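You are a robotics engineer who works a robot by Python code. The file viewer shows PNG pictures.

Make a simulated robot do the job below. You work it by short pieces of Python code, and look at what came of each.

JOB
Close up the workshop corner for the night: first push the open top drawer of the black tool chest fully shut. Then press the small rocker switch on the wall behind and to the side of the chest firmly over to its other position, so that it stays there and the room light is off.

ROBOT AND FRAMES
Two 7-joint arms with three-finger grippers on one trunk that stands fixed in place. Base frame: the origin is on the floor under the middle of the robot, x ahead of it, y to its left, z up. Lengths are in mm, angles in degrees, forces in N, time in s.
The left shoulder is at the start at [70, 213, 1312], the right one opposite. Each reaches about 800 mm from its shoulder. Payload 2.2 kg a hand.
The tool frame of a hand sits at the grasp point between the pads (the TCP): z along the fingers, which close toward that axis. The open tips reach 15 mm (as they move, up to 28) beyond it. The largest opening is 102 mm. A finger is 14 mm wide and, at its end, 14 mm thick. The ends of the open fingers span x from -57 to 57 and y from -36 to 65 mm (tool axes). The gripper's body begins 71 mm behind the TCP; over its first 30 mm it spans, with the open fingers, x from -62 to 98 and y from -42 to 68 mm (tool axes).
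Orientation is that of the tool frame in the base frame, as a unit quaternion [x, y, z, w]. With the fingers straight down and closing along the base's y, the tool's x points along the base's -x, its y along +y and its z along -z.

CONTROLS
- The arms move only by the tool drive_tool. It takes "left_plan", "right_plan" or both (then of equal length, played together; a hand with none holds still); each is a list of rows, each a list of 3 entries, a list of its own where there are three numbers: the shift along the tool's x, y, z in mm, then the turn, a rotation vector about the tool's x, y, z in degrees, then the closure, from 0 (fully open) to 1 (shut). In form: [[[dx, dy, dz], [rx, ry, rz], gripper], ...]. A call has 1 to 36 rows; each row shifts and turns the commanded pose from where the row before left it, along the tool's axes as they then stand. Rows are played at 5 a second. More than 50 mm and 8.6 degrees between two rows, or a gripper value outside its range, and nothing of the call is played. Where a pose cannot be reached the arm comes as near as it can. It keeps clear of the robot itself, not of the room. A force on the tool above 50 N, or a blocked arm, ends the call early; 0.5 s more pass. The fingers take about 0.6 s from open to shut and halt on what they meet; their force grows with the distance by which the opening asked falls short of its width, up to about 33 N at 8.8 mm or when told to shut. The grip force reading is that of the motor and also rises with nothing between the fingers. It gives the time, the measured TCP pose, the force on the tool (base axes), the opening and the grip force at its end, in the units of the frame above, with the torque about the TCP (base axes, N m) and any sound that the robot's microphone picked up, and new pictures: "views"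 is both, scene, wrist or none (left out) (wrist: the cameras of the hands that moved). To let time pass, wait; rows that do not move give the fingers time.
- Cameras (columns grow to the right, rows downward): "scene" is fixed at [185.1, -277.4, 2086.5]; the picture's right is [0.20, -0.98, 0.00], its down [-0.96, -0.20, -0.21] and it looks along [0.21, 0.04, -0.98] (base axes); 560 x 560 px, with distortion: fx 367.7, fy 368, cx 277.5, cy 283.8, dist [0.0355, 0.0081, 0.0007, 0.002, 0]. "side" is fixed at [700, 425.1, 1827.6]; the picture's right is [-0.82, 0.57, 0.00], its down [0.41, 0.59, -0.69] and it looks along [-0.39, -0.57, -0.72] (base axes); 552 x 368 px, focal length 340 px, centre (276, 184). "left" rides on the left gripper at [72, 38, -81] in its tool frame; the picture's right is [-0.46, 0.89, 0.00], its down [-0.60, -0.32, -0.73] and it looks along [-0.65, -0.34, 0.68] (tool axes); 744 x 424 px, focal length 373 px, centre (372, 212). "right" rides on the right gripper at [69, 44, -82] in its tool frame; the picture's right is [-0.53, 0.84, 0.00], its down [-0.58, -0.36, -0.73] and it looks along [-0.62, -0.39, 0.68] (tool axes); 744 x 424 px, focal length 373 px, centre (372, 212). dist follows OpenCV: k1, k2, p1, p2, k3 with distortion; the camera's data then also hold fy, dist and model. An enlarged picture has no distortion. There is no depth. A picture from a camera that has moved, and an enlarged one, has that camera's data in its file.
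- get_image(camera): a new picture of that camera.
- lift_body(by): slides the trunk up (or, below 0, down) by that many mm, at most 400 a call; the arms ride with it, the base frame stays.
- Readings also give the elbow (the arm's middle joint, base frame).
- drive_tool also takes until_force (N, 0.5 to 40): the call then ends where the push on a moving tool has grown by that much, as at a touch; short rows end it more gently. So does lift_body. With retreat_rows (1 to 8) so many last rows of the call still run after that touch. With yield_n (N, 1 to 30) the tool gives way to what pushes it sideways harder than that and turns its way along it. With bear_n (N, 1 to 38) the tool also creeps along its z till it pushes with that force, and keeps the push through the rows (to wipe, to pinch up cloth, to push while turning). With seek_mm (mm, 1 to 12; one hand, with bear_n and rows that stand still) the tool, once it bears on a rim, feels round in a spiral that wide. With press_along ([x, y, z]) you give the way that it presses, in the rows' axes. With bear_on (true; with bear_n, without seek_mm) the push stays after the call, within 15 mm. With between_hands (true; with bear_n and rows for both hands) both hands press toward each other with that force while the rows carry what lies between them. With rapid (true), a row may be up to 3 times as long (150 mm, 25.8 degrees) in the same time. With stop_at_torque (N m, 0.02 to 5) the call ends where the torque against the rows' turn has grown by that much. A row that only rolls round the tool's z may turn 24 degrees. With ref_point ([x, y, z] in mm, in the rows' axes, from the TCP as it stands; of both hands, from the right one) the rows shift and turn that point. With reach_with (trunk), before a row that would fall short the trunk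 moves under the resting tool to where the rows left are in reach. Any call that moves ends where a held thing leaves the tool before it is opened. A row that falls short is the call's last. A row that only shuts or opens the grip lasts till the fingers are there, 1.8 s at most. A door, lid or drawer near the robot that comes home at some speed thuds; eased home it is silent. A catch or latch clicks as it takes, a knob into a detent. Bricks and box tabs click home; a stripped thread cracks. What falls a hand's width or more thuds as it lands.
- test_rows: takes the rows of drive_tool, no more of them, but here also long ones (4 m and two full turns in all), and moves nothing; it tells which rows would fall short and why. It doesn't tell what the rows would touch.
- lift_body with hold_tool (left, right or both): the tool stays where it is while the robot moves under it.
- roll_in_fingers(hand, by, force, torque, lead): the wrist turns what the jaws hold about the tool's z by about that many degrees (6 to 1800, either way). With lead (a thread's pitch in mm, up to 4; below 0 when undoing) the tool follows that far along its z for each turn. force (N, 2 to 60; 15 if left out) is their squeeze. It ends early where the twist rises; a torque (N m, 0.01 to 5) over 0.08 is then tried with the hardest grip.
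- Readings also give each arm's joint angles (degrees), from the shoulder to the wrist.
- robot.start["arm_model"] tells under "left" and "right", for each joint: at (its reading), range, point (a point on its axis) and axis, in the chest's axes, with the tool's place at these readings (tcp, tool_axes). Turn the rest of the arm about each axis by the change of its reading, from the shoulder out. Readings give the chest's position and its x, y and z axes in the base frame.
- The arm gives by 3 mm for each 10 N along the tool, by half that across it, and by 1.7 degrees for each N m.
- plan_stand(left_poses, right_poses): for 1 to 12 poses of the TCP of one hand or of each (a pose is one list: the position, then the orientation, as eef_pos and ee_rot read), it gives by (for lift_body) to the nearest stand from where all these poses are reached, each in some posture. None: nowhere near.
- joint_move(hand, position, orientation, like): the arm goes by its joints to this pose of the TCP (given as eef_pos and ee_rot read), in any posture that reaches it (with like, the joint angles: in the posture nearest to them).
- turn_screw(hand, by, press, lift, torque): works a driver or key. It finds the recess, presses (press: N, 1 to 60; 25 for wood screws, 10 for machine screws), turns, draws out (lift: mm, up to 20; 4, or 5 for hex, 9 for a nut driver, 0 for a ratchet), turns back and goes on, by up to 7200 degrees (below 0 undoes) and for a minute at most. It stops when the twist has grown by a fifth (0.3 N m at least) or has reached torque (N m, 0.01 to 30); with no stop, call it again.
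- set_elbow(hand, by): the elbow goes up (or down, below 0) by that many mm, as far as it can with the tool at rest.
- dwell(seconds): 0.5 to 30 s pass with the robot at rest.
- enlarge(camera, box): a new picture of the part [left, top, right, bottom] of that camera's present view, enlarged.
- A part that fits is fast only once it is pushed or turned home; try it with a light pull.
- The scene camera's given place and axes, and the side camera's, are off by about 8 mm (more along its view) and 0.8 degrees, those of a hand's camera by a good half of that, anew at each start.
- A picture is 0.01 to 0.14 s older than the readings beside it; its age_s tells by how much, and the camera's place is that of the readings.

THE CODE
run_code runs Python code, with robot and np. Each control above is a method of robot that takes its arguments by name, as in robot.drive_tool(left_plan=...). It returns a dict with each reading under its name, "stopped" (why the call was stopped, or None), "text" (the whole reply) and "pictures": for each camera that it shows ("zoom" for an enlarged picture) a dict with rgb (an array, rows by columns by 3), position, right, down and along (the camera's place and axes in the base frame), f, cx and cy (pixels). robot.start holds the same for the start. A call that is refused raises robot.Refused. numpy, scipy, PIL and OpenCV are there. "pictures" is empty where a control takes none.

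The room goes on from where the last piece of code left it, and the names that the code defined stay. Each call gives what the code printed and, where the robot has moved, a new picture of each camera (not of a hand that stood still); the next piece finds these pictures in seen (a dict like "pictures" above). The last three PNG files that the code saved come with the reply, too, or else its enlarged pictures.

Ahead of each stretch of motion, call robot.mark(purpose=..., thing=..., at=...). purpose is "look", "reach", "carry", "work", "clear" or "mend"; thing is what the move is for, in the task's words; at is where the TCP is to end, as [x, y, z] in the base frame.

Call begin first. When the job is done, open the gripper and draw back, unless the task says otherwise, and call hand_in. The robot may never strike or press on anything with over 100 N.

Request:
begin()

```text
The code runs in /workdir/runs/start0.
t: 0.0
left_eef_pos: [412.7, -23.2, 1344.8]
left_ee_rot: [0.0, 1.0, 0.0, 0.0]
left_force: [0.6, 0.8, 0.6]
left_wrist_torque: [0.02, -0.02, -0.02]
left_grip_width: 99.9
left_gripper_force: 0.0
left_joint angles: [117.0, 7.6, -77.7, 79.1, 114.8, -109.2, 78.8]
left_elbow: [336.9, 224.8, 1455.7]
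right_eef_pos: [298.9, -324.6, 1357.0]
right_ee_rot: [0.0, 1.0, 0.001, 0.0]
right_force: [-0.2, -0.3, -0.4]
right_wrist_torque: [0.02, 0.01, -0.04]
right_grip_width: 99.3
right_gripper_force: 0.2
right_joint angles: [4.2, 118.7, 32.4, 114.2, -46.9, 106.6, -141.6]
right_elbow: [83.0, -471.5, 1472.3]
trunk travel left (down, up): [-850.0, 90.0]
chest position: [0.7, -0.1, 1312.9]
chest axes: [[1.0, -0.0002, 0.0], [0.0002, 1.0, 0.0], [0.0, 0.0, 1.0]]
at 0 s; pictures: scene, right, left, side
```

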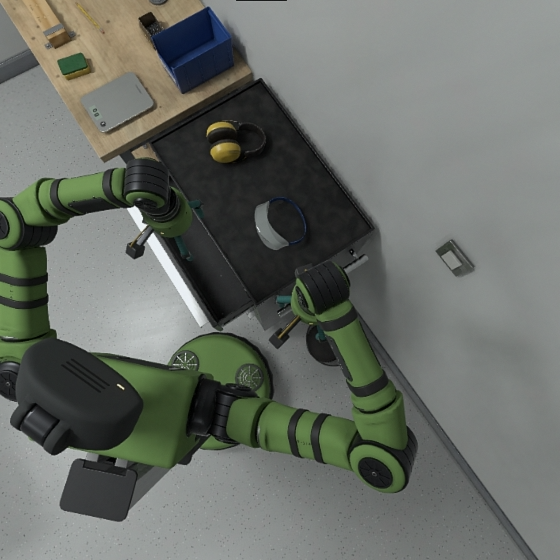

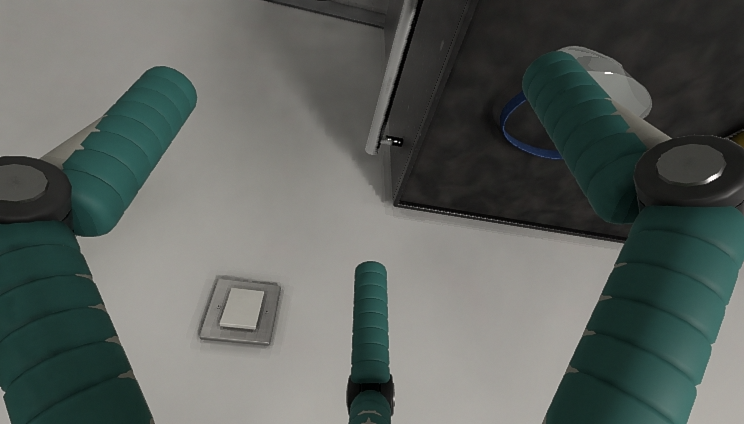

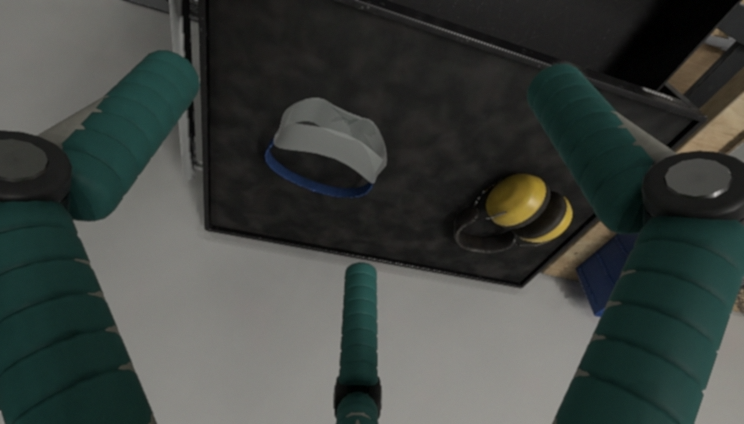

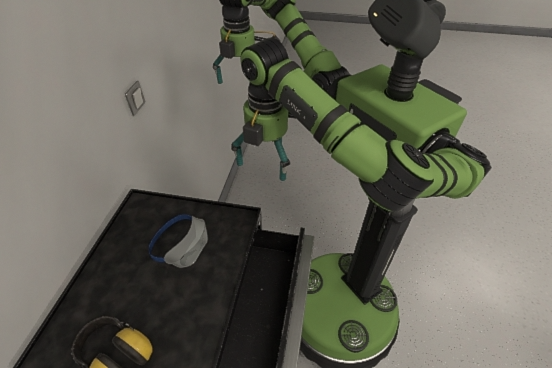

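```python
import json
from PIL import Image
print(robot.start.keys())
print(robot.start['arm_model'])
for k,v in robot.start['pictures'].items():
    print(k,{a:b for a,b in v.items() if a!='rgb'})
S=robot.start['pictures']
z1=robot.enlarge(camera='scene',box=[100,130,300,350])
z2=robot.enlarge(camera='side',box=[200,180,350,368])
z3=robot.enlarge(camera='right',box=[180,260,300,360])
print(z1['text'])
```

```text
dict_keys(['stopped', 'text', 't', 'left_eef_pos', 'left_ee_rot', 'left_force', 'left_wrist_torque', 'left_grip_width', 'left_gripper_force', 'left_joint angles', 'left_elbow', 'right_eef_pos', 'right_ee_rot', 'right_force', 'right_wrist_torque', 'right_grip_width', 'right_gripper_force', 'right_joint angles', 'right_elbow', 'trunk travel left (down, up)', 'chest position', 'chest axes', 'pictures', 'arm_model'])
{'left': {'at': [117.01, 7.58, -77.68, 79.14, 114.75, -109.18, 78.82], 'range': [[-66.0, 170.0], [-23.0, 147.0], [-147.0, 147.0], [2.0, 144.0], [-164.0, 164.0], [-115.0, 115.0], [-172.0, 172.0]], 'point': [[70.0, 146.3, 0.0], [70.0, 213.3, 0.0], [149.9, 225.2, 40.7], [336.9, 225.3, 142.9], [378.1, 151.7, 183.6], [412.9, -23.6, 245.9], [412.9, -23.7, 190.9]], 'axis': [[0.0, -1.0, 0.0], [-0.4542, 0.0, 0.8909], [-0.8831, -0.1319, -0.4502], [0.4688, -0.2115, -0.8576], [-0.1839, 0.9262, -0.329], [-0.9809, -0.1947, 0.0001], [0.0, 0.0005, 1.0]], 'slides': [False, False, False, False, False, False, False], 'tcp': [412.9, -23.8, 32.4], 'tool_axes': [[-1.0, -0.0008, 0.0], [-0.0008, 1.0, -0.0005], [0.0, -0.0005, -1.0]]}, 'right': {'at': [4.17, 118.72, 32.36, 114.24, -46.94, 106.64, -141.62], 'range': [[-66.0, 170.0], [-23.0, 147.0], [-147.0, 147.0], [2.0, 144.0], [-164.0, 164.0], [-115.0, 115.0], [-172.0, 172.0]], 'point': [[70.0, -146.2, 0.0], [70.0, -213.3, 0.0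], [66.9, -292.6, 43.4], [82.7, -470.4, 159.7], [158.3, -437.3, 204.0], [300.5, -324.8, 258.2], [300.5, -324.8, 203.2]], 'axis': [[0.0, -1.0, 0.0], [-0.9974, 0.0, -0.0727], [-0.0349, -0.877, 0.4792], [-0.5877, 0.4058, 0.6999], [0.7514, 0.5946, 0.2862], [-0.6205, 0.7842, -0.0003], [0.0001, -0.0003, -1.0]], 'slides': [False, False, False, False, False, False, False], 'tcp': [300.5, -324.8, 44.7], 'tool_axes': [[-1.0, 0.0005, -0.0001], [0.0005, 1.0, -0.0003], [0.0001, -0.0003, -1.0]]}}
scene {'position': array([ 185.1, -277.4, 2086.5]), 'right': array([ 0.2023, -0.9793,  0.    ]), 'down': array([-0.9575, -0.1977, -0.2101]), 'along': array([ 0.2058,  0.0425, -0.9777]), 'f': 367.7, 'cx': 277.5, 'cy': 283.8, 'fy': 368.0, 'dist': array([0.0355, 0.0081, 0.0007, 0.002 , 0.    ]), 'model': 'radial', 'age_s': 0.049}
right {'position': array([ 230.2, -282. , 1439.4]), 'right': array([5.341e-01, 8.454e-01, 5.000e-04]), 'down': array([ 0.5769, -0.3649,  0.7307]), 'along': array([ 0.618 , -0.39  , -0.6826]), 'f': 373.0, 'cx': 372.0, 'cy': 212.0, 'age_s': 0.039}
left {'position': array([ 339.7,   13.3, 1425.8]), 'right': array([ 0.4657,  0.8849, -0.0011]), 'down': array([ 0.6039, -0.3169,  0.7314]), 'along': array([ 0.6468, -0.3413, -0.6819]), 'f': 373.0, 'cx': 372.0, 'cy': 212.0, 'age_s': 0.04}
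side {'position': array([ 700. ,  425.1, 1827.6]), 'right': array([-0.8249,  0.5653,  0.    ]), 'down': array([ 0.4068,  0.5935, -0.6945]), 'along': array([-0.3926, -0.5729, -0.7195]), 'f': 339.8, 'cx': 276.0, 'cy': 184.0, 'age_s': 0.021}
2.56 times; it has an f, cx and cy of its own
at 0 s; pictures: 002_zoom.png, 003_zoom.png, 004_zoom.png
```

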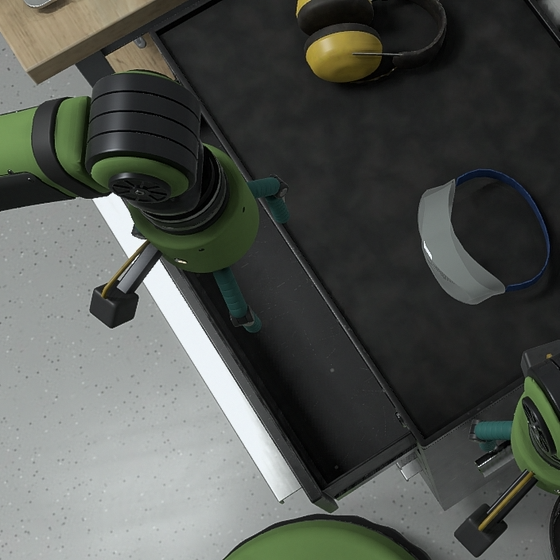

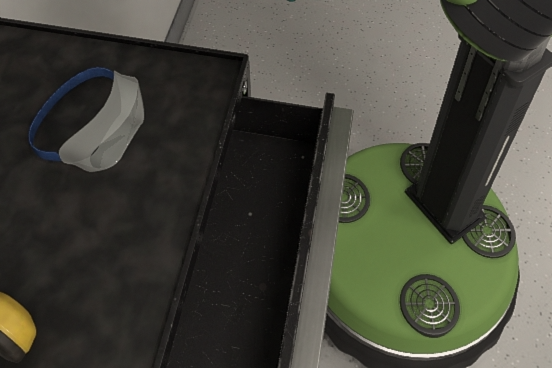

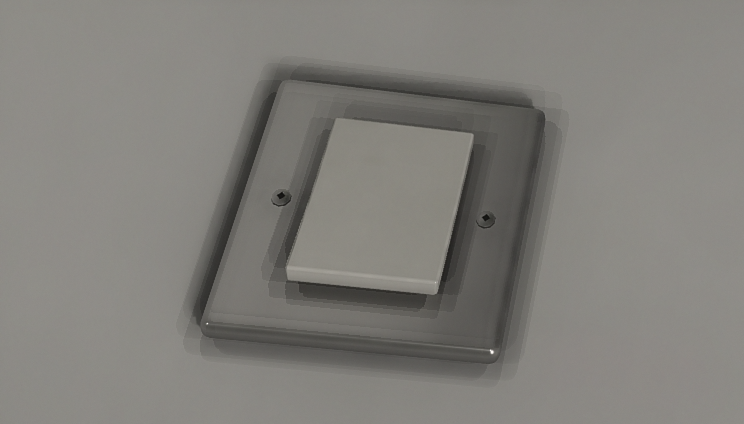

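```python
import cv2
from scipy.spatial.transform import Rotation as Rot
def ray(c,u,v):
    if 'dist' in c and c['dist'] is not None and np.any(np.array(c['dist'])!=0):
        K=np.array([[c['f'],0,c['cx']],[0,c.get('fy',c['f']),c['cy']],[0,0,1]])
        p=cv2.undistortPoints(np.array([[[u,v]]],float),K,np.array(c['dist'],float))[0,0]
    else:
        p=[(u-c['cx'])/c['f'],(v-c['cy'])/c.get('fy',c['f'])]
    d=np.array(c['right'])*p[0]+np.array(c['down'])*p[1]+np.array(c['along'])
    return np.array(c['position'],float),d/np.linalg.norm(d)
def tri(*obs):
    A=np.zeros((3,3));b=np.zeros(3);rs=[]
    for c,u,v in obs:
        o,d=ray(c,u,v);M=np.eye(3)-np.outer(d,d);A+=M;b+=M@o;rs.append((o,M))
    p=np.linalg.solve(A,b)
    return p.round(1),[round(float(np.linalg.norm(M@(p-o))),1) for o,M in rs]
def onz(c,u,v,z):
    o,d=ray(c,u,v);return (o+d*(z-o[2])/d[2]).round(1)
def onplane(c,u,v,p0,n):
    o,d=ray(c,u,v);return (o+d*np.dot(p0-o,n)/np.dot(d,n)).round(1)
def proj(c,p):
    q=np.array(p)-c['position'];x=q@c['right']/(q@c['along']);y=q@c['down']/(q@c['along'])
    if 'dist' in c:
        k1,k2,p1,p2,k3=c['dist'];r2=x*x+y*y;f=1+k1*r2+k2*r2*r2
        x,y=x*f+2*p1*x*y+p2*(r2+2*x*x),y*f+p1*(r2+2*y*y)+2*p2*x*y
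    return np.array([x*c['f']+c['cx'],y*c.get('fy',c['f'])+c['cy']]).round(1)
Zs=z1['pictures']['zoom'];Zd=z2['pictures']['zoom'];Zr=z3['pictures']['zoom']
print({a:b for a,b in Zs.items() if a!='rgb'})
z4=robot.enlarge(camera='scene',box=[420,225,490,295]);Zs2=z4['pictures']['zoom']
z5=robot.enlarge(camera='side',box=[90,68,180,128]);Zd2=z5['pictures']['zoom']
z6=robot.enlarge(camera='scene',box=[170,260,270,360]);Zs3=z6['pictures']['zoom']
```

```text
{'position': array([ 185.1, -277.4, 2086.5]), 'right': array([ 0.2023, -0.9793,  0.    ]), 'down': array([-0.9575, -0.1977, -0.2101]), 'along': array([ 0.2058,  0.0425, -0.9777]), 'f': 941.2, 'cx': 476.9, 'cy': 390.9, 'age_s': 0.049}
at 0 s; pictures: 005_zoom.png, 006_zoom.png, 007_zoom.png
```

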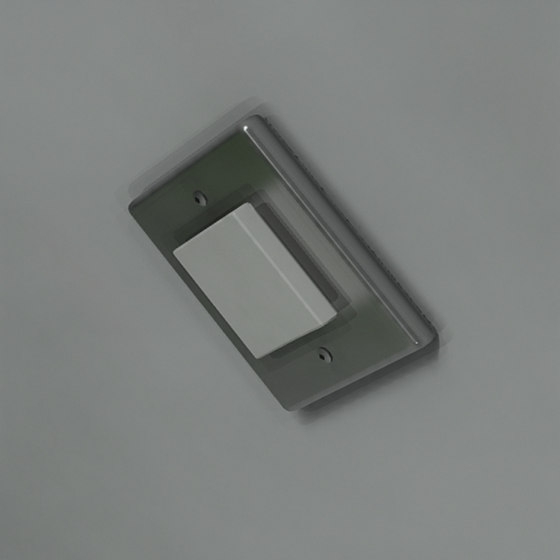

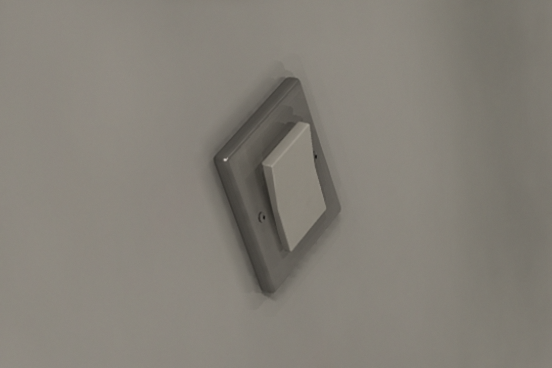

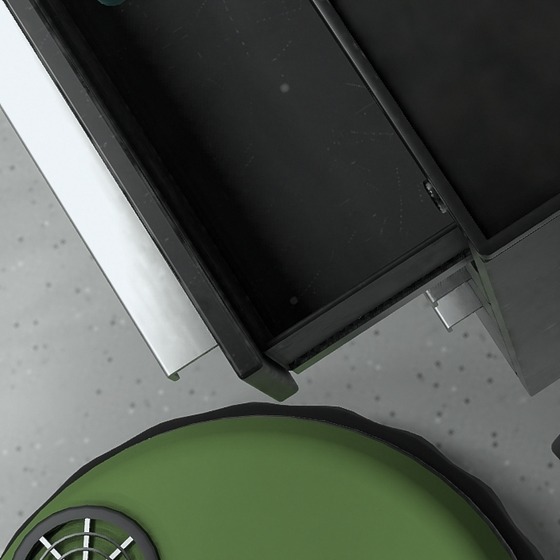

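```python
P={}
P['screw+']=tri((Zs2,199,199),(Zr,486,218),(Zd2,262,217))
P['screw-']=tri((Zs2,325,355),(Zr,281,197),(Zd2,315,157))
P['rt+']=tri((Zs2,238,208),(Zr,438,281),(Zd2,272,167))
P['rt-']=tri((Zs2,322,326),(Zr,287,266),(Zd2,310,125))
P['rb+']=tri((Zs2,174,252),(Zr,473,133),(Zd2,290,251))
P['rb-']=tri((Zs2,257,358),(Zr,337,118),(Zd2,326,208))
P['pt+']=tri((Zs2,246,129),(Zr,492,351),(Zd2,226,159))
P['chest back right']=tri((S['scene'],375,229),(S['side'],131,189),(S['right'],393,206),(S['left'],205,230))
P['chest back left']=tri((S['scene'],261,78),(S['left'],523,288))
P['chest front right']=tri((Zs3,484,258),(Zd,248,55))
P['chest front left']=tri((S['scene'],149,143),(S['left'],704,118))
P['drawer front right outer']=tri((Zs3,243,379),(Zd,334,94))
P['drawer front right inner']=tri((Zs3,263,367),(Zd,326,93))
P['handle right outer']=tri((Zs3,168,376),(Zd,353,110))
P['handle right inner']=tri((Zs3,217,346),(Zd,333,107))
for k,v in P.items():print(k,v)
z7=robot.enlarge(camera='side',box=[230,190,330,270]);Zd3=z7['pictures']['zoom']
z8=robot.enlarge(camera='scene',box=[90,130,190,230]);Zs4=z8['pictures']['zoom']
z9=robot.enlarge(camera='left',box=[544,0,744,160]);Zl=z9['pictures']['zoom']
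```

```text
screw+ (array([ 538.4, -633.2, 1204.3]), [6.3, 6.5, 7.1])
screw- (array([ 495.2, -675.4, 1205.1]), [5.8, 6.7, 6.6])
rt+ (array([ 526.2, -634. , 1230.1]), [6.0, 6.7, 6.1])
rt- (array([ 495. , -662.3, 1231. ]), [5.8, 6.6, 6.7])
rb+ (array([ 529.8, -637.7, 1177.5]), [6.1, 6.5, 7.0])
rb- (array([ 499.5, -666.2, 1178.7]), [5.6, 6.5, 6.9])
pt+ (array([ 546.9, -628.7, 1244.4]), [6.3, 6.4, 6.9])
chest back right (array([ 656.2, -501. ,  983.2]), [6.5, 5.6, 5.7, 3.1])
chest back left (array([1104.8,  -27.2,  998.4]), [2.8, 2.8])
chest front right (array([ 339.5, -182.9,  984.7]), [3.2, 3.2])
chest front left (array([792. , 277. , 994.7]), [1.8, 1.8])
drawer front right outer (array([251.4, -63. , 944.1]), [2.3, 2.3])
drawer front right inner (array([260.3, -72.3, 943.3]), [2.6, 2.6])
handle right outer (array([244.7, -21.6, 942.1]), [2.2, 2.2])
handle right inner (array([266.9, -44.4, 941.5]), [2.9, 2.9])
at 0 s; pictures: 008_zoom.png, 009_zoom.png, 010_zoom.png
```

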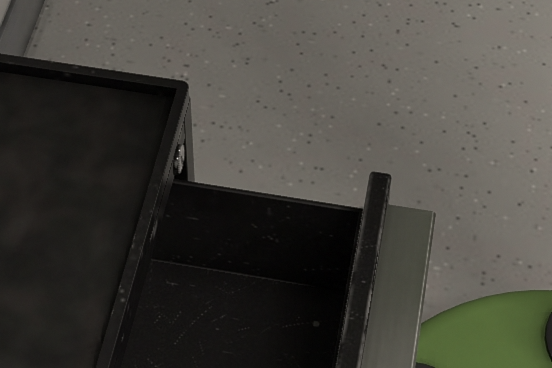

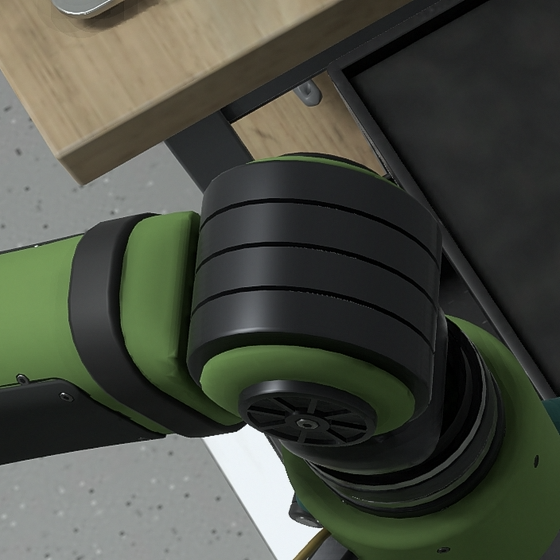

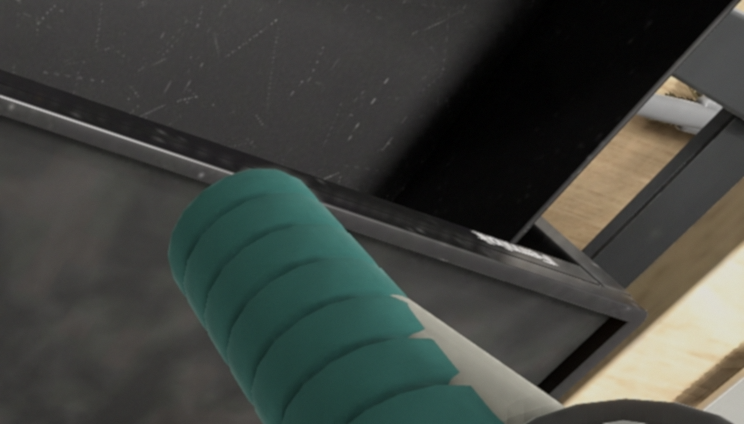

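```python
C0=np.array([339.5,-182.9,0]);ang=np.radians(-44.7)
n=np.array([np.cos(ang),np.sin(ang),0]);u=np.array([-np.sin(ang),np.cos(ang),0]);ez=np.array([0,0,1.])
def loc(p):
    q=np.array(p)-C0;return np.array([q@n,q@u,q[2]]).round(1)
def glob(a,b,z):return C0+a*n+b*u+z*ez
for k,v in P.items():print(k,loc(v[0]))
z10=robot.enlarge(camera='scene',box=[190,305,235,340]);Zs5=z10['pictures']['zoom']
z11=robot.enlarge(camera='scene',box=[235,295,280,340]);Zs6=z11['pictures']['zoom']
print('handle edge',[loc(onz(Zs,*p,941)) for p in [(280,502),(95,200)]],[loc(onz(Zd,*p,941)) for p in [(353,110),(318,367)]], loc(onz(Zs4,203,438,941)))
print('front bottom',loc(onplane(Zs3,280,401,P['drawer front right outer'][0],u)),loc(onplane(Zs3,280,401,P['drawer front right outer'][0],n)))
print('lip bottom',loc(onplane(Zs3,177,380,P['handle right outer'][0],u)),loc(onplane(Zs3,177,380,P['handle right outer'][0],n)))
print('2nd handle',loc(onplane(Zs3,447,328,P['handle right outer'][0],u)))
for z in (900,1000,1100):print('bench',z,onz(Zs4,58,160,z),loc(onz(Zs4,58,160,z)))
```

```text
screw+ [ 458.1 -180.2 1204.3]
screw- [ 457.1 -240.6 1205.1]
rt+ [ 450.  -189.3 1230.1]
rt- [ 447.7 -231.4 1231. ]
rb+ [ 455.2 -189.4 1177.5]
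rb- [ 453.7 -231.  1178.7]
pt+ [ 461.  -171.  1244.4]
chest back right [448.9  -3.3 983.2]
chest back left [434.5 649.  998.4]
chest front right [  0.    0.  984.7]
chest front left [ -1.9 645.2 994.7]
drawer front right outer [-147.    23.3  944.1]
drawer front right inner [-134.1   22.9  943.3]
handle right outer [-180.8   48.   942.1]
handle right inner [-149.    47.4  941.5]
handle edge [array([-182.3,   46.8,  941. ]), array([-180. ,  516.1,  941. ])] [array([-178.7,   47.6,  941. ]), array([-175.1,  433.2,  941. ])] [-182.1  519.4  941. ]
front bottom [-150.4   23.3  802.9] [-146.9   17.   843.5]
lip bottom [-183.2   47.9  916.5] [-180.9   44.3  935.9]
2nd handle [-38.9  47.9 489.9]
bench 900 [751.4 478.9 900. ] [-172.7  760.1  900. ]
bench 1000 [ 703.6  415.2 1000. ] [-161.9  681.2 1000. ]
bench 1100 [ 655.9  351.4 1100. ] [-150.9  602.3 1100. ]
at 0 s; pictures: 011_zoom.png, 012_zoom.png
```

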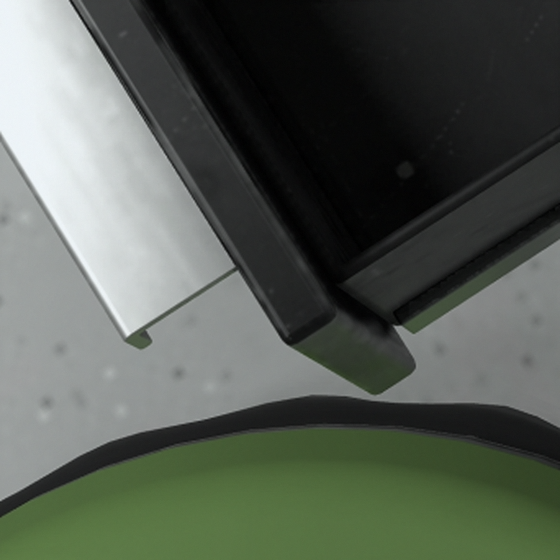

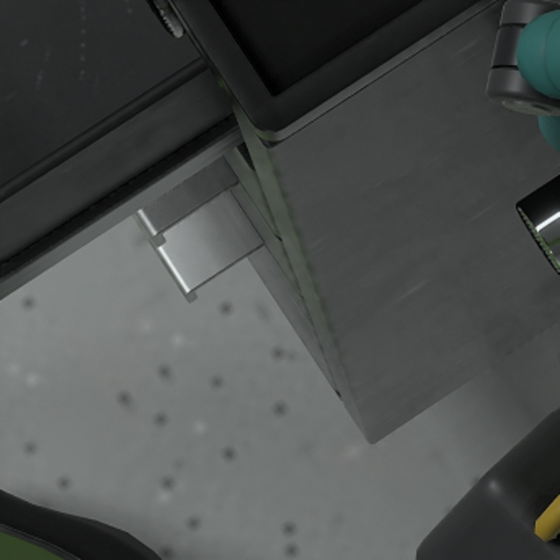

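```python
AM=robot.start['arm_model']
def fk(hand,q,chest=np.array([0,0,1312.9])):
    m=AM[hand];R=np.eye(3);t=np.zeros(3);pts=[];axs=[]
    for i in range(7):
        a=np.array(m['axis'][i]);p=np.array(m['point'][i])
        pts.append(R@p+t+chest);axs.append(R@a)
        Ri=Rot.from_rotvec(a/np.linalg.norm(a)*np.radians(q[i]-m['at'][i])).as_matrix()
        t=R@(p-Ri@p)+t;R=R@Ri
    return R@np.array(m['tcp'])+t+chest, R@np.array(m['tool_axes']).T, np.array(pts),np.array(axs)
def ik(hand,q,p,R):
    q=np.array(q,float)
    for it in range(60):
        pp,RR,pts,axs=fk(hand,q)
        e=np.r_[(p-pp)/300,Rot.from_matrix(R@RR.T).as_rotvec()]
        if np.linalg.norm(e)<1e-4:break
        J=np.vstack([np.cross(axs,pp-pts).T/300,axs.T])
        dq=J.T@np.linalg.solve(J@J.T+1e-4*np.eye(6),e)
        q+=np.degrees(dq*min(1,0.1/np.abs(dq).max()))
    return q
def rows_from(p0,R0,poses):
    rows=[];p=np.array(p0,float);R=R0
    for pp,RR,g in poses:
        rows.append([(R.T@(pp-p)).round(3).tolist(),np.degrees(Rot.from_matrix(R.T@RR).as_rotvec()).round(4).tolist(),float(g)])
        p,R=np.array(pp,float),RR
    return rows
def bez(ctrl,s):
    c=[np.array(x,float) for x in ctrl]
    while len(c)>1:c=[(1-s)*a+s*b for a,b in zip(c[:-1],c[1:])]
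    return c[0]
def path(ctrl,R0,R1,g0,g1,N,rs=(0,1),gs=(0,0.6)):
    ss=np.linspace(0,1,400);pp=np.array([bez(ctrl,s) for s in ss]);L=np.r_[0,np.cumsum(np.linalg.norm(np.diff(pp,axis=0),axis=1))]
    v=np.minimum(1,np.minimum((np.arange(N)+0.8)/3,(N-np.arange(N)-0.2)/3));f=np.cumsum(v)/v.sum()
    rv=Rot.from_matrix(R0.T@R1).as_rotvec();out=[]
    for x in f:
        p=np.array([np.interp(x*L[-1],L,pp[:,k]) for k in range(3)])
        a=np.clip((x-rs[0])/(rs[1]-rs[0]),0,1);b=np.clip((x-gs[0])/(gs[1]-gs[0]),0,1)
        out.append((p,R0@Rot.from_rotvec(rv*a).as_matrix(),g0+(g1-g0)*b))
    return out
def aim(R0,z,roll=0):
    z=z/np.linalg.norm(z);a=np.cross(R0[:,2],z);th=np.arctan2(np.linalg.norm(a),R0[:,2]@z)
    return Rot.from_rotvec(a/np.linalg.norm(a)*th).as_matrix()@R0@Rot.from_euler('z',roll,degrees=True).as_matrix()
st=robot.start
pL=np.array(st['left_eef_pos']);RL=Rot.from_quat(st['left_ee_rot']).as_matrix()
print(loc(pL))
np.set_printoptions(suppress=True,linewidth=160,precision=1)
for pitch in (10,):
    R1=aim(RL,n*np.cos(np.radians(pitch))-ez*np.sin(np.radians(pitch)))
    p1=glob(-215,322,872)
    ps=path([pL,glob(-200,270,1250),glob(-330,322,900),p1],RL,R1,0,1,18,rs=(0,0.9))
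    ps2=[(p1+n*d,R1,1) for d in (45,90,135,175)]
    q=st['left_joint angles']
    for p,R,g in ps+ps2:
        q=ik('left',q,p,R);print(loc(p),q.round(0),fk('left',q)[2][3].round(0),fk('left',q)[2][5].round(0))
    print(robot.test_rows(left_plan=rows_from(pL,RL,ps+ps2))['text'])
```

```text
[ -60.3  165.  1344.8]
[ -67.2  170.1 1339.9] [ 116.   11.  -77.   84.  114. -108.   80.] [ 338.  241. 1452.] [ 407.  -11. 1553.]
[ -82.2  181.1 1327.8] [ 115.   17.  -77.   92.  113. -104.   82.] [ 337.  273. 1443.] [ 395.   17. 1541.]
[-104.4  196.8 1306.5] [112.  25. -76. 105. 109. -99.  84.] [ 331.  318. 1426.] [ 377.   57. 1517.]
[-126.5  211.9 1281. ] [108.  35. -75. 117. 105. -93.  85.] [ 318.  362. 1403.] [ 357.   98. 1486.]
[-147.1  225.6 1253.4] [104.  44. -75. 127.  99. -87.  86.] [ 297.  403. 1378.] [ 338.  136. 1452.]
[-166.2  238.2 1224.3] [ 99.  54. -75. 136.  92. -80.  85.] [ 267.  440. 1351.] [ 319.  172. 1414.]
[-183.9  249.7 1193.9] [ 92.  64. -77. 143.  83. -71.  82.] [ 228.  472. 1326.] [ 302.  206. 1373.]
[-200.2  260.3 1162.4] [ 85.  74. -80. 148.  73. -61.  78.] [ 180.  496. 1308.] [ 285.  237. 1329.]
[-215.1  270.2 1130. ] [ 76.  83. -85. 149.  61. -47.  75.] [ 134.  509. 1300.] [ 270.  266. 1282.]
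[-228.4  279.4 1096.7] [ 68.  89. -91. 148.  46. -31.  76.] [ 101.  514. 1300.] [ 257.  292. 1233.]
[-239.9  288.  1062.6] [ 62.  91. -98. 143.  21. -17.  90.] [  89.  515. 1298.] [ 246.  315. 1182.]
[-249.4  296.  1027.7] [  57.   89. -105.  135.  -50.  -11.  152.] [  93.  514. 1289.] [ 237.  335. 1129.]
[-256.2  303.4  992.1] [  51.   84. -107.  125.  -97.  -21.  194.] [ 109.  511. 1270.] [ 231.  351. 1075.]
[-259.2  310.2  955.9] [  47.   77. -111.  114. -109.  -34.  205.] [ 131.  501. 1242.] [ 228.  363. 1019.]
[-255.8  316.3  919.6] [  42.   68. -113.  100. -114.  -47.  210.] [ 154.  484. 1205.] [231. 369. 962.]
[-241.7  320.5  888.6] [  40.   61. -112.   90. -114.  -51.  213.] [ 171.  464. 1176.] [244. 363. 926.]
[-224.3  321.9  875.2] [  40.   57. -112.   86. -113.  -51.  213.] [ 182.  452. 1163.] [257. 352. 912.]
[-215.  322.  872.] [  40.   55. -112.   85. -113.  -51.  213.] [ 186.  446. 1158.] [264. 345. 909.]
[-170.  322.  872.] [  42.   50. -109.   83. -110.  -46.  212.] [ 205.  428. 1148.] [296. 313. 909.]
[-125.  322.  872.] [  43.   45. -108.   79. -107.  -43.  212.] [ 224.  406. 1137.] [328. 282. 909.]
[-80. 322. 872.] [  45.   39. -106.   74. -105.  -40.  213.] [ 243.  380. 1128.] [360. 250. 909.]
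[-40. 322. 872.] [  46.   32. -106.   68. -105.  -38.  215.] [ 260.  351. 1122.] [388. 222. 909.]
left hand would fall short: row 8, 9, 10, 11, 12, 13, 14, 15, 16 (row 8: joint 4 at its end (1 is at the shoulder); short by 28.0 mm and 4.0 degrees; another posture of the arm reaches the last pose; with reach_with the robot looks for a place from which the rows are in reach)
at 0 s; pictures: scene, side
```

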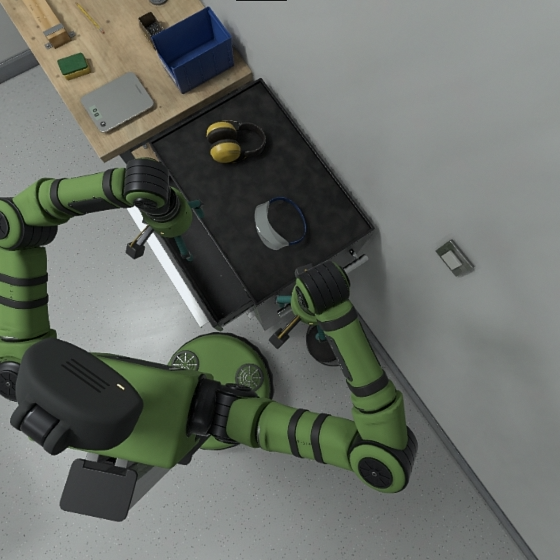

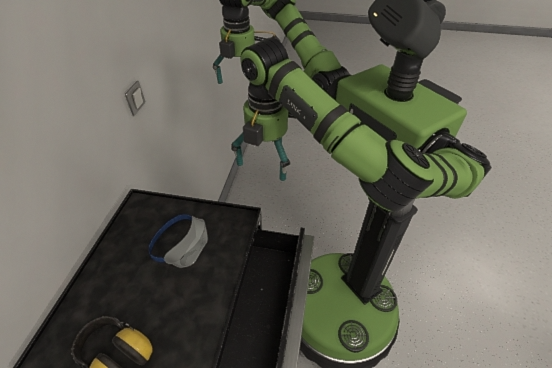

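```python
q0=np.array(st['left_joint angles'])
rng=np.array(AM['left']['range'])
def tool_z(pitch,yaw):
    h=n*np.cos(np.radians(yaw))+u*np.sin(np.radians(yaw))
    return h*np.cos(np.radians(pitch))-ez*np.sin(np.radians(pitch))
R1=aim(RL,tool_z(10,0))
p1=glob(-250,322,880)
q1=ik('left',[40,55,-112,85,67,51,33],p1,R1);print(q1)
for s in np.linspace(0,1,13):
    q=q0+(q1-q0)*s;p,R,pts,_=fk('left',q);print(loc(p),loc(p+28*R[:,2]),q.round(0),loc(pts[5]),pts[3].round(0))
res=[]
for uu in (322,380):
 for yaw in (-15,0,15):
  for roll in (0,-45,45,-90,90):
   for rs in ((0,0.9),(0.2,1),(0.35,1)):
    for mid in (-120,-200):
      R1=aim(RL,tool_z(12,yaw),roll);p1=glob(-215,uu,872)
      ps=path([pL,glob(mid,uu+30,1230),glob(-340,uu,910),p1],RL,R1,0,1,22,rs=rs)
      ps2=[(p1+n*d,R1,1) for d in (45,90,135,175)]
      q=q0;Q=[q0]
      for p,R,g in ps+ps2:
        q=ik('left',q,p,R);Q.append(q)
      Q=np.array(Q);mar=min((Q-rng[:,0]).min(),(rng[:,1]-Q).min())
      res.append((round(np.abs(np.diff(Q,axis=0)).max(),1),round(np.abs(np.diff(Q,axis=0)).sum()),round(mar,1),uu,yaw,roll,rs,mid,Q[-1].round(0),Q[:,3].max().round()))
for r in sorted([r for r in res if r[2]>0],key=lambda r:r[1])[:15]:print(r)
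```

```text
[  39.4   60.2 -113.3   87.8   65.2   53.5   33.9]
[ -59.8  164.9 1345.3] [ -59.9  164.9 1317.3] [ 117.    8.  -78.   79.  115. -109.   79.] [ -59.8  165.2 1558.8] [ 337.  225. 1456.]
[ -17.4  189.6 1300. ] [ -13.4  186.1 1272.5] [111.  12. -81.  80. 111. -96.  75.] [ -48.2  216.3 1509.6] [ 350.  248. 1423.]
[  18.   219.3 1253.3] [  26.1  213.7 1227.1] [104.  16. -84.  81. 107. -82.  71.] [ -44.   262.2 1453. ] [ 358.  271. 1388.]
[  43.5  252.3 1204.3] [  55.5  245.8 1179.9] [ 98.  21. -87.  81. 102. -69.  68.] [ -48.2  302.  1390.6] [ 359.  293. 1353.]
[  57.   286.1 1153.4] [  72.5  279.7 1130.9] [ 91.  25. -90.  82.  98. -55.  64.] [ -61.3  334.6 1324.4] [ 355.  315. 1319.]
[  57.1  317.5 1101.5] [  75.6  312.  1081.2] [ 85.  30. -93.  83.  94. -41.  60.] [ -83.6  359.5 1256.4] [ 345.  337. 1286.]
[  43.9  343.8 1050.4] [  64.7  339.5 1032.3] [ 78.  34. -96.  83.  90. -28.  56.] [-115.3  376.3 1189. ] [ 330.  358. 1256.]
[  17.8  362.5 1002.3] [ 40.6 359.6 986.3] [ 72.  38. -98.  84.  86. -14.  53.] [-156.   384.9 1124.4] [ 310.  378. 1229.]
[-19.8 372.1 959.4] [  4.5 370.4 945.6] [  65.   43. -101.   85.   82.   -1.   49.] [-204.9  385.5 1064.9] [ 286.  397. 1207.]
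[-67.2 372.1 923.9] [-41.7 371.2 912.2] [  59.   47. -104.   86.   78.   13.   45.] [-261.3  378.6 1012.6] [ 259.  415. 1190.]
[-122.6  362.7  897.7] [-96.2 362.4 888.3] [  52.   51. -107.   86.   74.   26.   41.] [-323.7  365.   969.5] [ 231.  432. 1178.]
[-184.2  345.3  882.7] [-157.1  345.3  875.5] [  46.   56. -110.   87.   69.   40.   38.] [-390.6  345.7  937.2] [ 201.  448. 1172.]
[-250.  322.  880.] [-222.4  322.   875.1] [  39.   60. -113.   88.   65.   54.   34.] [-460.3  322.   917. ] [ 171.  462. 1172.]
(np.float64(12.2), 615, np.float64(5.8), 380, 15, -90, (0, 0.9), -120, array([ 43.,  33., -97.,  68.,  94.,  35.,  93.]), np.float64(128.0))
(np.float64(17.8), 720, np.float64(5.8), 322, -15, 45, (0.35, 1), -120, array([  55.,   29., -119.,   56.,   55.,   45.,   32.]), np.float64(135.0))
(np.float64(14.6), 761, np.float64(5.8), 380, -15, 90, (0.2, 1), -120, array([  52.,   23., -113.,   34.,   40.,   54.,    5.]), np.float64(134.0))
(np.float64(23.0), 765, np.float64(4.9), 380, 15, 90, (0.35, 1), -120, array([  49.,   32., -107.,   68.,  -79.,  -40.,   94.]), np.float64(139.0))
(np.float64(21.0), 777, np.float64(2.7), 380, 15, 90, (0.2, 1), -120, array([  49.,   32., -108.,   68.,  -79.,  -40.,   95.]), np.float64(141.0))
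(np.float64(34.7), 783, np.float64(5.1), 322, -15, 45, (0.35, 1), -200, array([  59.,   27., -128.,   56.,   64.,   48.,   29.]), np.float64(139.0))
(np.float64(16.4), 783, np.float64(5.8), 380, -15, 90, (0.35, 1), -200, array([  48.,   24., -100.,   34.,   25.,   52.,    9.]), np.float64(135.0))
(np.float64(23.5), 787, np.float64(1.2), 380, 15, 90, (0.35, 1), -200, array([  48.,   32., -107.,   68.,  -80.,  -40.,   94.]), np.float64(143.0))
(np.float64(23.4), 803, np.float64(5.8), 380, -15, 90, (0.35, 1), -120, array([ 44.,  25., -86.,  34.,  10.,  51.,  14.]), np.float64(132.0))
(np.float64(29.8), 824, np.float64(5.8), 380, 15, 45, (0.35, 1), -120, array([ 41.,  33., -93.,  68., -88., -33., 138.]), np.float64(136.0))
(np.float64(27.3), 827, np.float64(5.6), 380, 15, 45, (0.2, 1), -120, array([ 42.,  33., -94.,  68., -87., -34., 138.]), np.float64(138.0))
(np.float64(67.1), 828, np.float64(5.8), 322, 15, -90, (0.35, 1), -200, array([  7.,  19., -37.,  77.,  22.,   6., 118.]), np.float64(133.0))
(np.float64(27.3), 836, np.float64(2.1), 380, 15, 45, (0, 0.9), -120, array([ 44.,  33., -98.,  68., -85., -35., 138.]), np.float64(142.0))
(np.float64(30.7), 840, np.float64(4.6), 380, 15, 45, (0.35, 1), -200, array([ 43.,  33., -96.,  68., -86., -35., 138.]), np.float64(139.0))
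(np.float64(51.3), 842, np.float64(5.8), 322, 15, -90, (0.35, 1), -120, array([  6.,  18., -35.,  77.,   7.,   6., 132.]), np.float64(130.0))
at 0 s; pictures: none, as the robot has not moved
```

```python
res=[]
for uu in (335,360):
 for yaw in (8,15):
  for roll in (-60,-75,-90,-105):
   for rs in ((0,0.9),(0,0.75),(0,1)):
    for mid in (-80,-120):
      R1=aim(RL,tool_z(12,yaw),roll);p1=glob(-225,uu,872)
      ps=path([pL,glob(mid,uu+50,1230),glob(-340,uu+10,920),p1],RL,R1,0,1,22,rs=rs)
      ps2=[(p1+n*d,R1,1) for d in (45,90,135,180)]
      q=q0;Q=[q0]
      for p,R,g in ps+ps2:
        q=ik('left',q,p,R);Q.append(q)
      Q=np.array(Q);mar=min((Q-rng[:,0]).min(),(rng[:,1]-Q).min())
      res.append((float(round(np.abs(np.diff(Q,axis=0)).max(),1)),round(np.abs(np.diff(Q,axis=0)).sum()),float(round(mar,1)),uu,yaw,roll,rs,mid,Q[-1].round(0),float(Q[:,3].max().round())))
for r in sorted([r for r in res if r[2]>0],key=lambda r:r[1])[:15]:print(r)
```

```text
(12.4, 618, 5.8, 335, 8, -75, (0, 0.9), -80, array([ 42.,  34., -98.,  73.,  89.,  34.,  86.]), 129.0)
(16.6, 634, 5.8, 335, 8, -60, (0, 1), -120, array([ 35.,  35., -86.,  73.,  80.,  28.,  72.]), 131.0)
(12.8, 637, 5.8, 360, 15, -90, (0, 1), -80, array([ 41.,  34., -95.,  72.,  97.,  35.,  87.]), 125.0)
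(13.4, 643, 5.8, 335, 8, -90, (0, 0.75), -120, array([ 41.,  35., -96.,  73.,  87.,  33., 101.]), 131.0)
(15.5, 660, 5.8, 360, 8, -75, (0, 0.75), -120, array([ 40.,  35., -92.,  69.,  78.,  30.,  95.]), 129.0)
(34.0, 725, 5.8, 335, 8, -60, (0, 1), -80, array([ 19.,  30., -56.,  73.,  38.,  14.,  95.]), 130.0)
(50.0, 771, 5.8, 360, 8, -75, (0, 0.75), -80, array([ 24.,  31., -60.,  68.,  36.,  17., 117.]), 128.0)
(61.0, 796, 5.8, 360, 15, -90, (0, 0.9), -120, array([ 15.,  25., -46.,  72.,  40.,  11., 111.]), 129.0)
(45.1, 822, 5.8, 360, 15, -75, (0, 1), -80, array([ 11.,  22., -37.,  72.,   4.,   9., 125.]), 127.0)
(70.3, 824, 5.8, 335, 15, -105, (0, 0.9), -120, array([ 10.,  23., -41.,  76.,  38.,   8., 122.]), 131.0)
(46.9, 834, 5.8, 360, 15, -90, (0, 0.9), -80, array([ 12.,  23., -39.,  72.,  14.,   9., 132.]), 127.0)
(57.1, 836, 5.8, 360, 15, -75, (0, 1), -120, array([ 11.,  22., -38.,  72.,   9.,   9., 122.]), 129.0)
(49.8, 849, 5.8, 335, 15, -90, (0, 1), -80, array([  7.,  20., -35.,  76.,   1.,   7., 139.]), 129.0)
(38.2, 854, 5.8, 335, 8, -60, (0, 0.9), -80, array([ 13.,  26., -44.,  73.,  -0.,  12., 125.]), 131.0)
(59.5, 857, 5.8, 335, 8, -90, (0, 0.75), -80, array([ 15.,  27., -49.,  73.,  16.,  12., 142.]), 130.0)
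at 0 s; pictures: none, as the robot has not moved
```

```python
def cand(uu,yaw,roll,rs,mid):
    R1=aim(RL,tool_z(12,yaw),roll);p1=glob(-225,uu,872)
    ps=path([pL,glob(mid,uu+50,1230),glob(-340,uu+10,920),p1],RL,R1,0,1,22,rs=rs,gs=(0.1,0.6))
    ps2=[(p1+n*d,R1,1) for d in (45,90,135,180)]
    return ps,ps2
for c in [(335,8,-75,(0,0.9),-80),(360,15,-90,(0,1),-80),(335,8,-90,(0,0.75),-120)]:
    ps,ps2=cand(*c)
    rows=rows_from(pL,RL,ps+ps2)
    print(c,robot.test_rows(left_plan=rows)['text'],max(np.linalg.norm(r[0]) for r in rows),max(np.linalg.norm(r[1]) for r in rows))
ps,ps2=cand(335,8,-75,(0,0.9),-80);q=q0
for p,R,g in ps+ps2:
    q=ik('left',q,p,R);print('tip',loc(p+28*R[:,2]),'cam',loc(p+R@[72,38,-81]),'body',loc(p-71*R[:,2]),q.round(0),round(g,2))
```

```text
(335, 8, -75, (0, 0.9), -80) every row is in reach 44.99984019971627 5.888356676526992
(360, 15, -90, (0, 1), -80) every row is in reach 45.00002628888121 5.782254053567692
(335, 8, -90, (0, 0.75), -120) every row is in reach 44.99968559890169 7.7095970491329835
tip [ -60.5  171.7 1313. ] cam [-140.1  148.  1420.8] body [ -62.4  172.8 1412. ] [ 116.   10.  -78.   81.  114. -108.   79.] 0.0
tip [ -61.5  186.5 1303.9] cam [-144.8  162.3 1408.8] body [ -67.7  189.8 1402.7] [ 115.   14.  -78.   85.  113. -105.   81.] 0.0
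tip [ -64.8  208.2 1288.3] cam [-153.5  183.  1388.3] body [ -77.9  214.7 1386.2] [ 112.   20.  -77.   90.  111. -100.   82.] 0.0
tip [ -70.4  229.5 1269.8] cam [-164.4  202.5 1364.4] body [ -90.9  238.9 1366.2] [108.  27. -77.  96. 108. -95.  84.] 0.09
tip [ -77.8  248.6 1249.8] cam [-176.7  219.4 1338.6] body [-105.8  260.3 1344. ] [105.  34. -77. 102. 106. -90.  86.] 0.19
tip [ -86.9  265.5 1228.7] cam [-190.   233.5 1311.5] body [-122.3  279.  1320.1] [101.  41. -77. 108. 103. -84.  87.] 0.29
tip [ -97.1  280.2 1206.7] cam [-203.9  245.  1283.3] body [-139.9  295.  1294.8] [ 97.  48. -77. 114. 100. -78.  88.] 0.39
tip [-108.4  293.  1184.1] cam [-218.1  254.  1254.5] body [-158.2  308.4 1268.2] [ 92.  55. -77. 118.  97. -71.  89.] 0.49
tip [-120.3  304.  1161. ] cam [-232.3  260.9 1225.1] body [-177.   319.4 1240.7] [ 87.  62. -77. 122.  94. -63.  89.] 0.6
tip [-132.8  313.5 1137.5] cam [-246.3  265.9 1195.5] body [-195.9  328.3 1212.4] [ 81.  69. -78. 126.  90. -54.  89.] 0.7
tip [-145.6  321.5 1113.8] cam [-260.   269.1 1165.6] body [-214.7  335.2 1183.3] [ 76.  74. -80. 128.  87. -44.  89.] 0.8
tip [-158.5  328.2 1089.7] cam [-273.   270.7 1135.6] body [-233.2  340.1 1153.6] [ 70.  79. -83. 129.  84. -33.  88.] 0.9
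tip [-171.5  333.8 1065.4] cam [-285.3  271.  1105.5] body [-251.2  343.4 1123.3] [ 64.  83. -86. 129.  81. -21.  87.] 1.0
tip [-184.2  338.3 1040.7] cam [-296.6  270.  1075.4] body [-268.3  345.  1092.4] [ 59.  84. -90. 127.  80.  -9.  86.] 1.0
tip [-196.4  341.7 1015.6] cam [-306.7  267.8 1045.2] body [-284.3  345.1 1061. ] [ 58.  84. -98. 124.  74.   3.  90.] 1.0
tip [-207.8  344.2  990. ] cam [-315.3  264.6 1014.8] body [-298.8  343.7 1028.9] [  51.   82. -100.  120.   74.   15.   88.] 1.0
tip [-217.7  345.6  963.6] cam [-321.8  260.4  984.3] body [-311.1  340.9  996. ] [  46.   79. -103.  114.   74.   27.   89.] 1.0
tip [-225.   345.9  936.4] cam [-325.   255.2  953.3] body [-320.1  336.6  962.3] [  41.   74. -105.  108.   74.   38.   90.] 1.0
tip [-226.8  344.8  908. ] cam [-322.9  249.5  922.2] body [-322.7  331.3  928.6] [  37.   68. -106.  100.   75.   47.   92.] 1.0
tip [-218.1  341.5  881.8] cam [-314.2  246.3  896. ] body [-314.   328.1  902.4] [  35.   63. -106.   94.   75.   49.   92.] 1.0
tip [-205.   339.5  869.8] cam [-301.1  244.3  883.9] body [-300.9  326.   890.4] [  35.   59. -105.   91.   76.   49.   92.] 1.0
tip [-197.9  338.8  866.2] cam [-294.   243.6  880.3] body [-293.8  325.3  886.8] [  35.   58. -105.   90.   77.   48.   92.] 1.0
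tip [-152.9  338.8  866.2] cam [-249.   243.6  880.3] body [-248.8  325.3  886.8] [  37.   53. -103.   88.   81.   44.   89.] 1
tip [-107.9  338.8  866.2] cam [-204.   243.6  880.3] body [-203.8  325.3  886.8] [  38.   47. -101.   84.   84.   40.   87.] 1
tip [-62.9 338.8 866.2] cam [-159.   243.6  880.3] body [-158.8  325.3  886.8] [ 40.  41. -99.  80.  87.  37.  86.] 1
tip [-17.9 338.8 866.2] cam [-114.   243.6  880.3] body [-113.8  325.3  886.8] [ 42.  34. -98.  73.  89.  34.  86.] 1
at 0 s; pictures: scene, side
```

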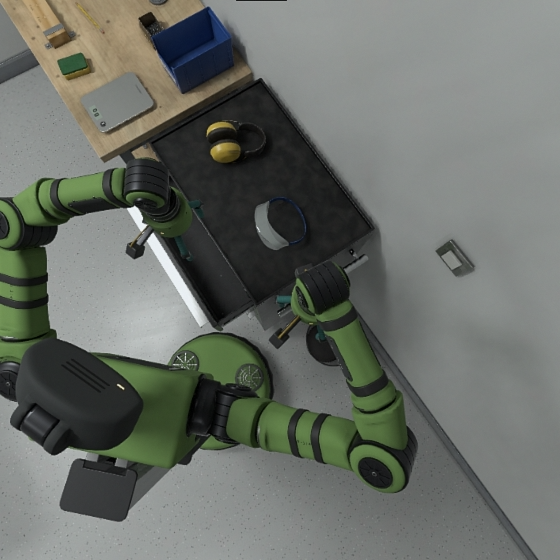

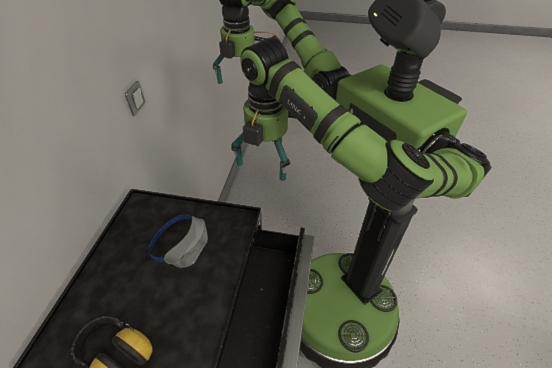

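```python
robot.mark(purpose='reach',thing='open top drawer of the black tool chest',at=ps[-1][0].round(0).tolist())
r=robot.drive_tool(left_plan=rows_from(pL,RL,ps))
print(r['text']);print(loc(r['left_eef_pos']))
```

```text
t: 5.1
left_eef_pos: [412.8, 210.3, 872.0]
left_ee_rot: [-0.475, 0.617, -0.604, 0.17]
left_force: [0.4, 0.1, 1.0]
left_wrist_torque: [0.01, -0.01, -0.01]
left_grip_width: 0.3
left_gripper_force: 32.7
left_joint angles: [22.8, 59.1, -88.2, 90.7, 69.2, 41.5, 93.6]
left_elbow: [141.0, 455.0, 1144.0]
right_eef_pos: [298.9, -324.7, 1357.0]
right_ee_rot: [0.0, 1.0, 0.001, 0.0]
right_force: [0.1, -0.9, 0.1]
right_wrist_torque: [0.01, 0.02, -0.01]
right_grip_width: 99.3
right_gripper_force: 0.1
right_joint angles: [4.2, 118.8, 32.4, 114.1, -46.9, 106.7, -141.7]
right_elbow: [83.0, -471.5, 1472.3]
left joints allow a turn about the tool's z of: [360.0, -80.0]
trunk travel left (down, up): [-850.0, 90.0]
chest position: [0.4, -0.3, 1311.7]
chest axes: [[1.0, 0.0, 0.0], [0.0, 1.0, 0.0], [0.0, 0.0, 1.0]]
[-224.5  331.   872. ]
at 5 s; pictures: scene, left, side
```

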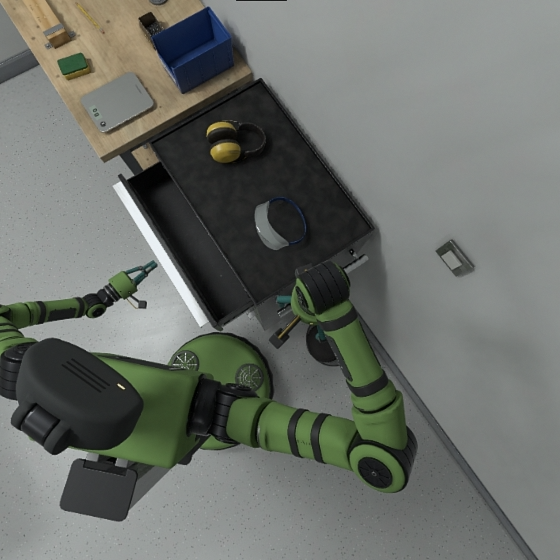

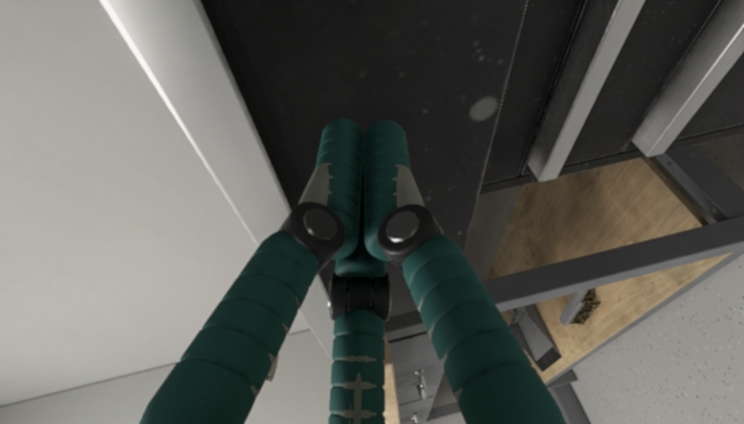

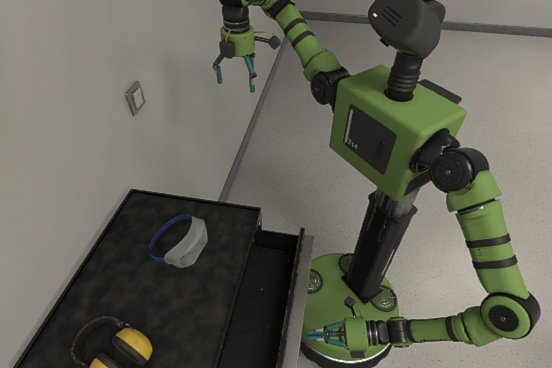

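```python
cl=seen['left']
for nm,px,a in [('face bottom',(528,10),-147),('face bottom',(484,178),-147),('lip bottom',(112,5),-181),('lip bottom',(255,230),-181),('lip top',(100,5),-181),('face/handle',(203,5),-147),('face/handle',(290,200),-147),('2nd handle',(557,178),-35),('2nd handle',(538,180),-35)]:
    print(nm,loc(onplane(cl,*px,glob(a,0,0),n)))
ze=robot.enlarge(camera='scene',box=[100,140,280,340])
ze2=robot.enlarge(camera='side',box=[240,260,400,368])
```

```text
face bottom [-147.   324.4  784.3]
face bottom [-147.   436.6  783.7]
lip bottom [-181.   281.5  927.3]
lip bottom [-181.   390.7  926.1]
lip top [-181.   281.   930.1]
face/handle [-147.   299.5  913.2]
face/handle [-147.   414.9  911.3]
2nd handle [-35.  623.5 603.7]
2nd handle [-34.9 618.2 631.5]
at 5 s; pictures: 021_zoom.png, 022_zoom.png
```

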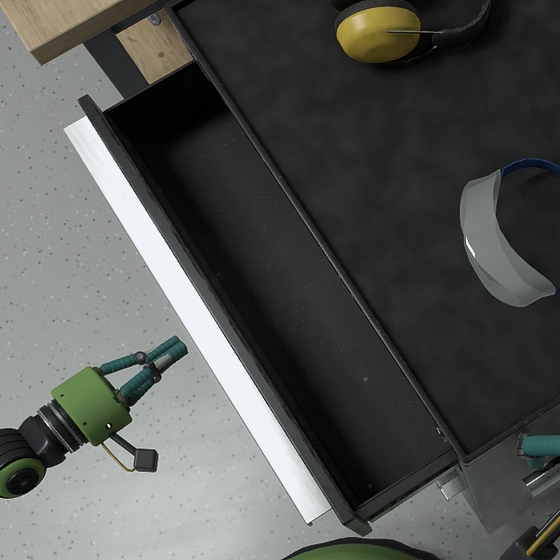

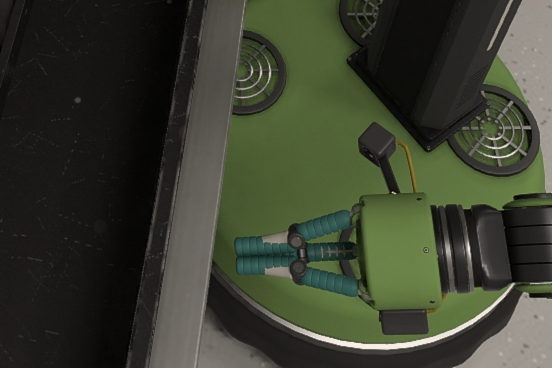

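```python
pc,Rc=ps[-1][0],ps[-1][1]
d=np.cumsum([8.5]*20+[2.5]*16)
push=[(pc+n*x,Rc,1) for x in d]
robot.mark(purpose='work',thing='push the top drawer fully shut',at=glob(-30,335,872).round(0).tolist())
r=robot.drive_tool(left_plan=rows_from(pc,Rc,push),until_force=20)
print(r['text']);print(loc(r['left_eef_pos']),np.array(r['left_force'])@n)
```

```text
t: 15.5
left_eef_pos: [557.2, 72.5, 870.9]
left_ee_rot: [-0.472, 0.617, -0.607, 0.169]
left_force: [-15.0, 9.4, 2.8]
left_wrist_torque: [-0.16, -0.2, -0.19]
left_grip_width: 0.3
left_gripper_force: 32.5
left_joint angles: [35.0, 30.5, -82.7, 68.2, 75.3, 25.2, 90.5]
left_elbow: [227.1, 341.2, 1092.6]
right_eef_pos: [295.7, -321.5, 1358.8]
right_ee_rot: [0.0, 1.0, 0.0, 0.002]
right_force: [0.4, -0.2, -0.4]
right_wrist_torque: [-0.01, 0.02, 0.0]
right_grip_width: 99.3
right_gripper_force: 0.1
right_joint angles: [4.2, 118.6, 32.3, 114.4, -47.0, 106.6, -141.5]
right_elbow: [80.4, -468.6, 1470.1]
left joints allow a turn about the tool's z of: [360.0, -80.0]
trunk travel left (down, up): [-850.0, 90.0]
chest position: [-3.2, 2.0, 1312.3]
chest axes: [[1.0, 0.0001, 0.0033], [0.0, 1.0, -0.002], [-0.0033, 0.002, 1.0]]
heard: click
[-24.9 334.7 870.9] -17.273902314513624
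at 16 s; pictures: scene, right, left, side
```

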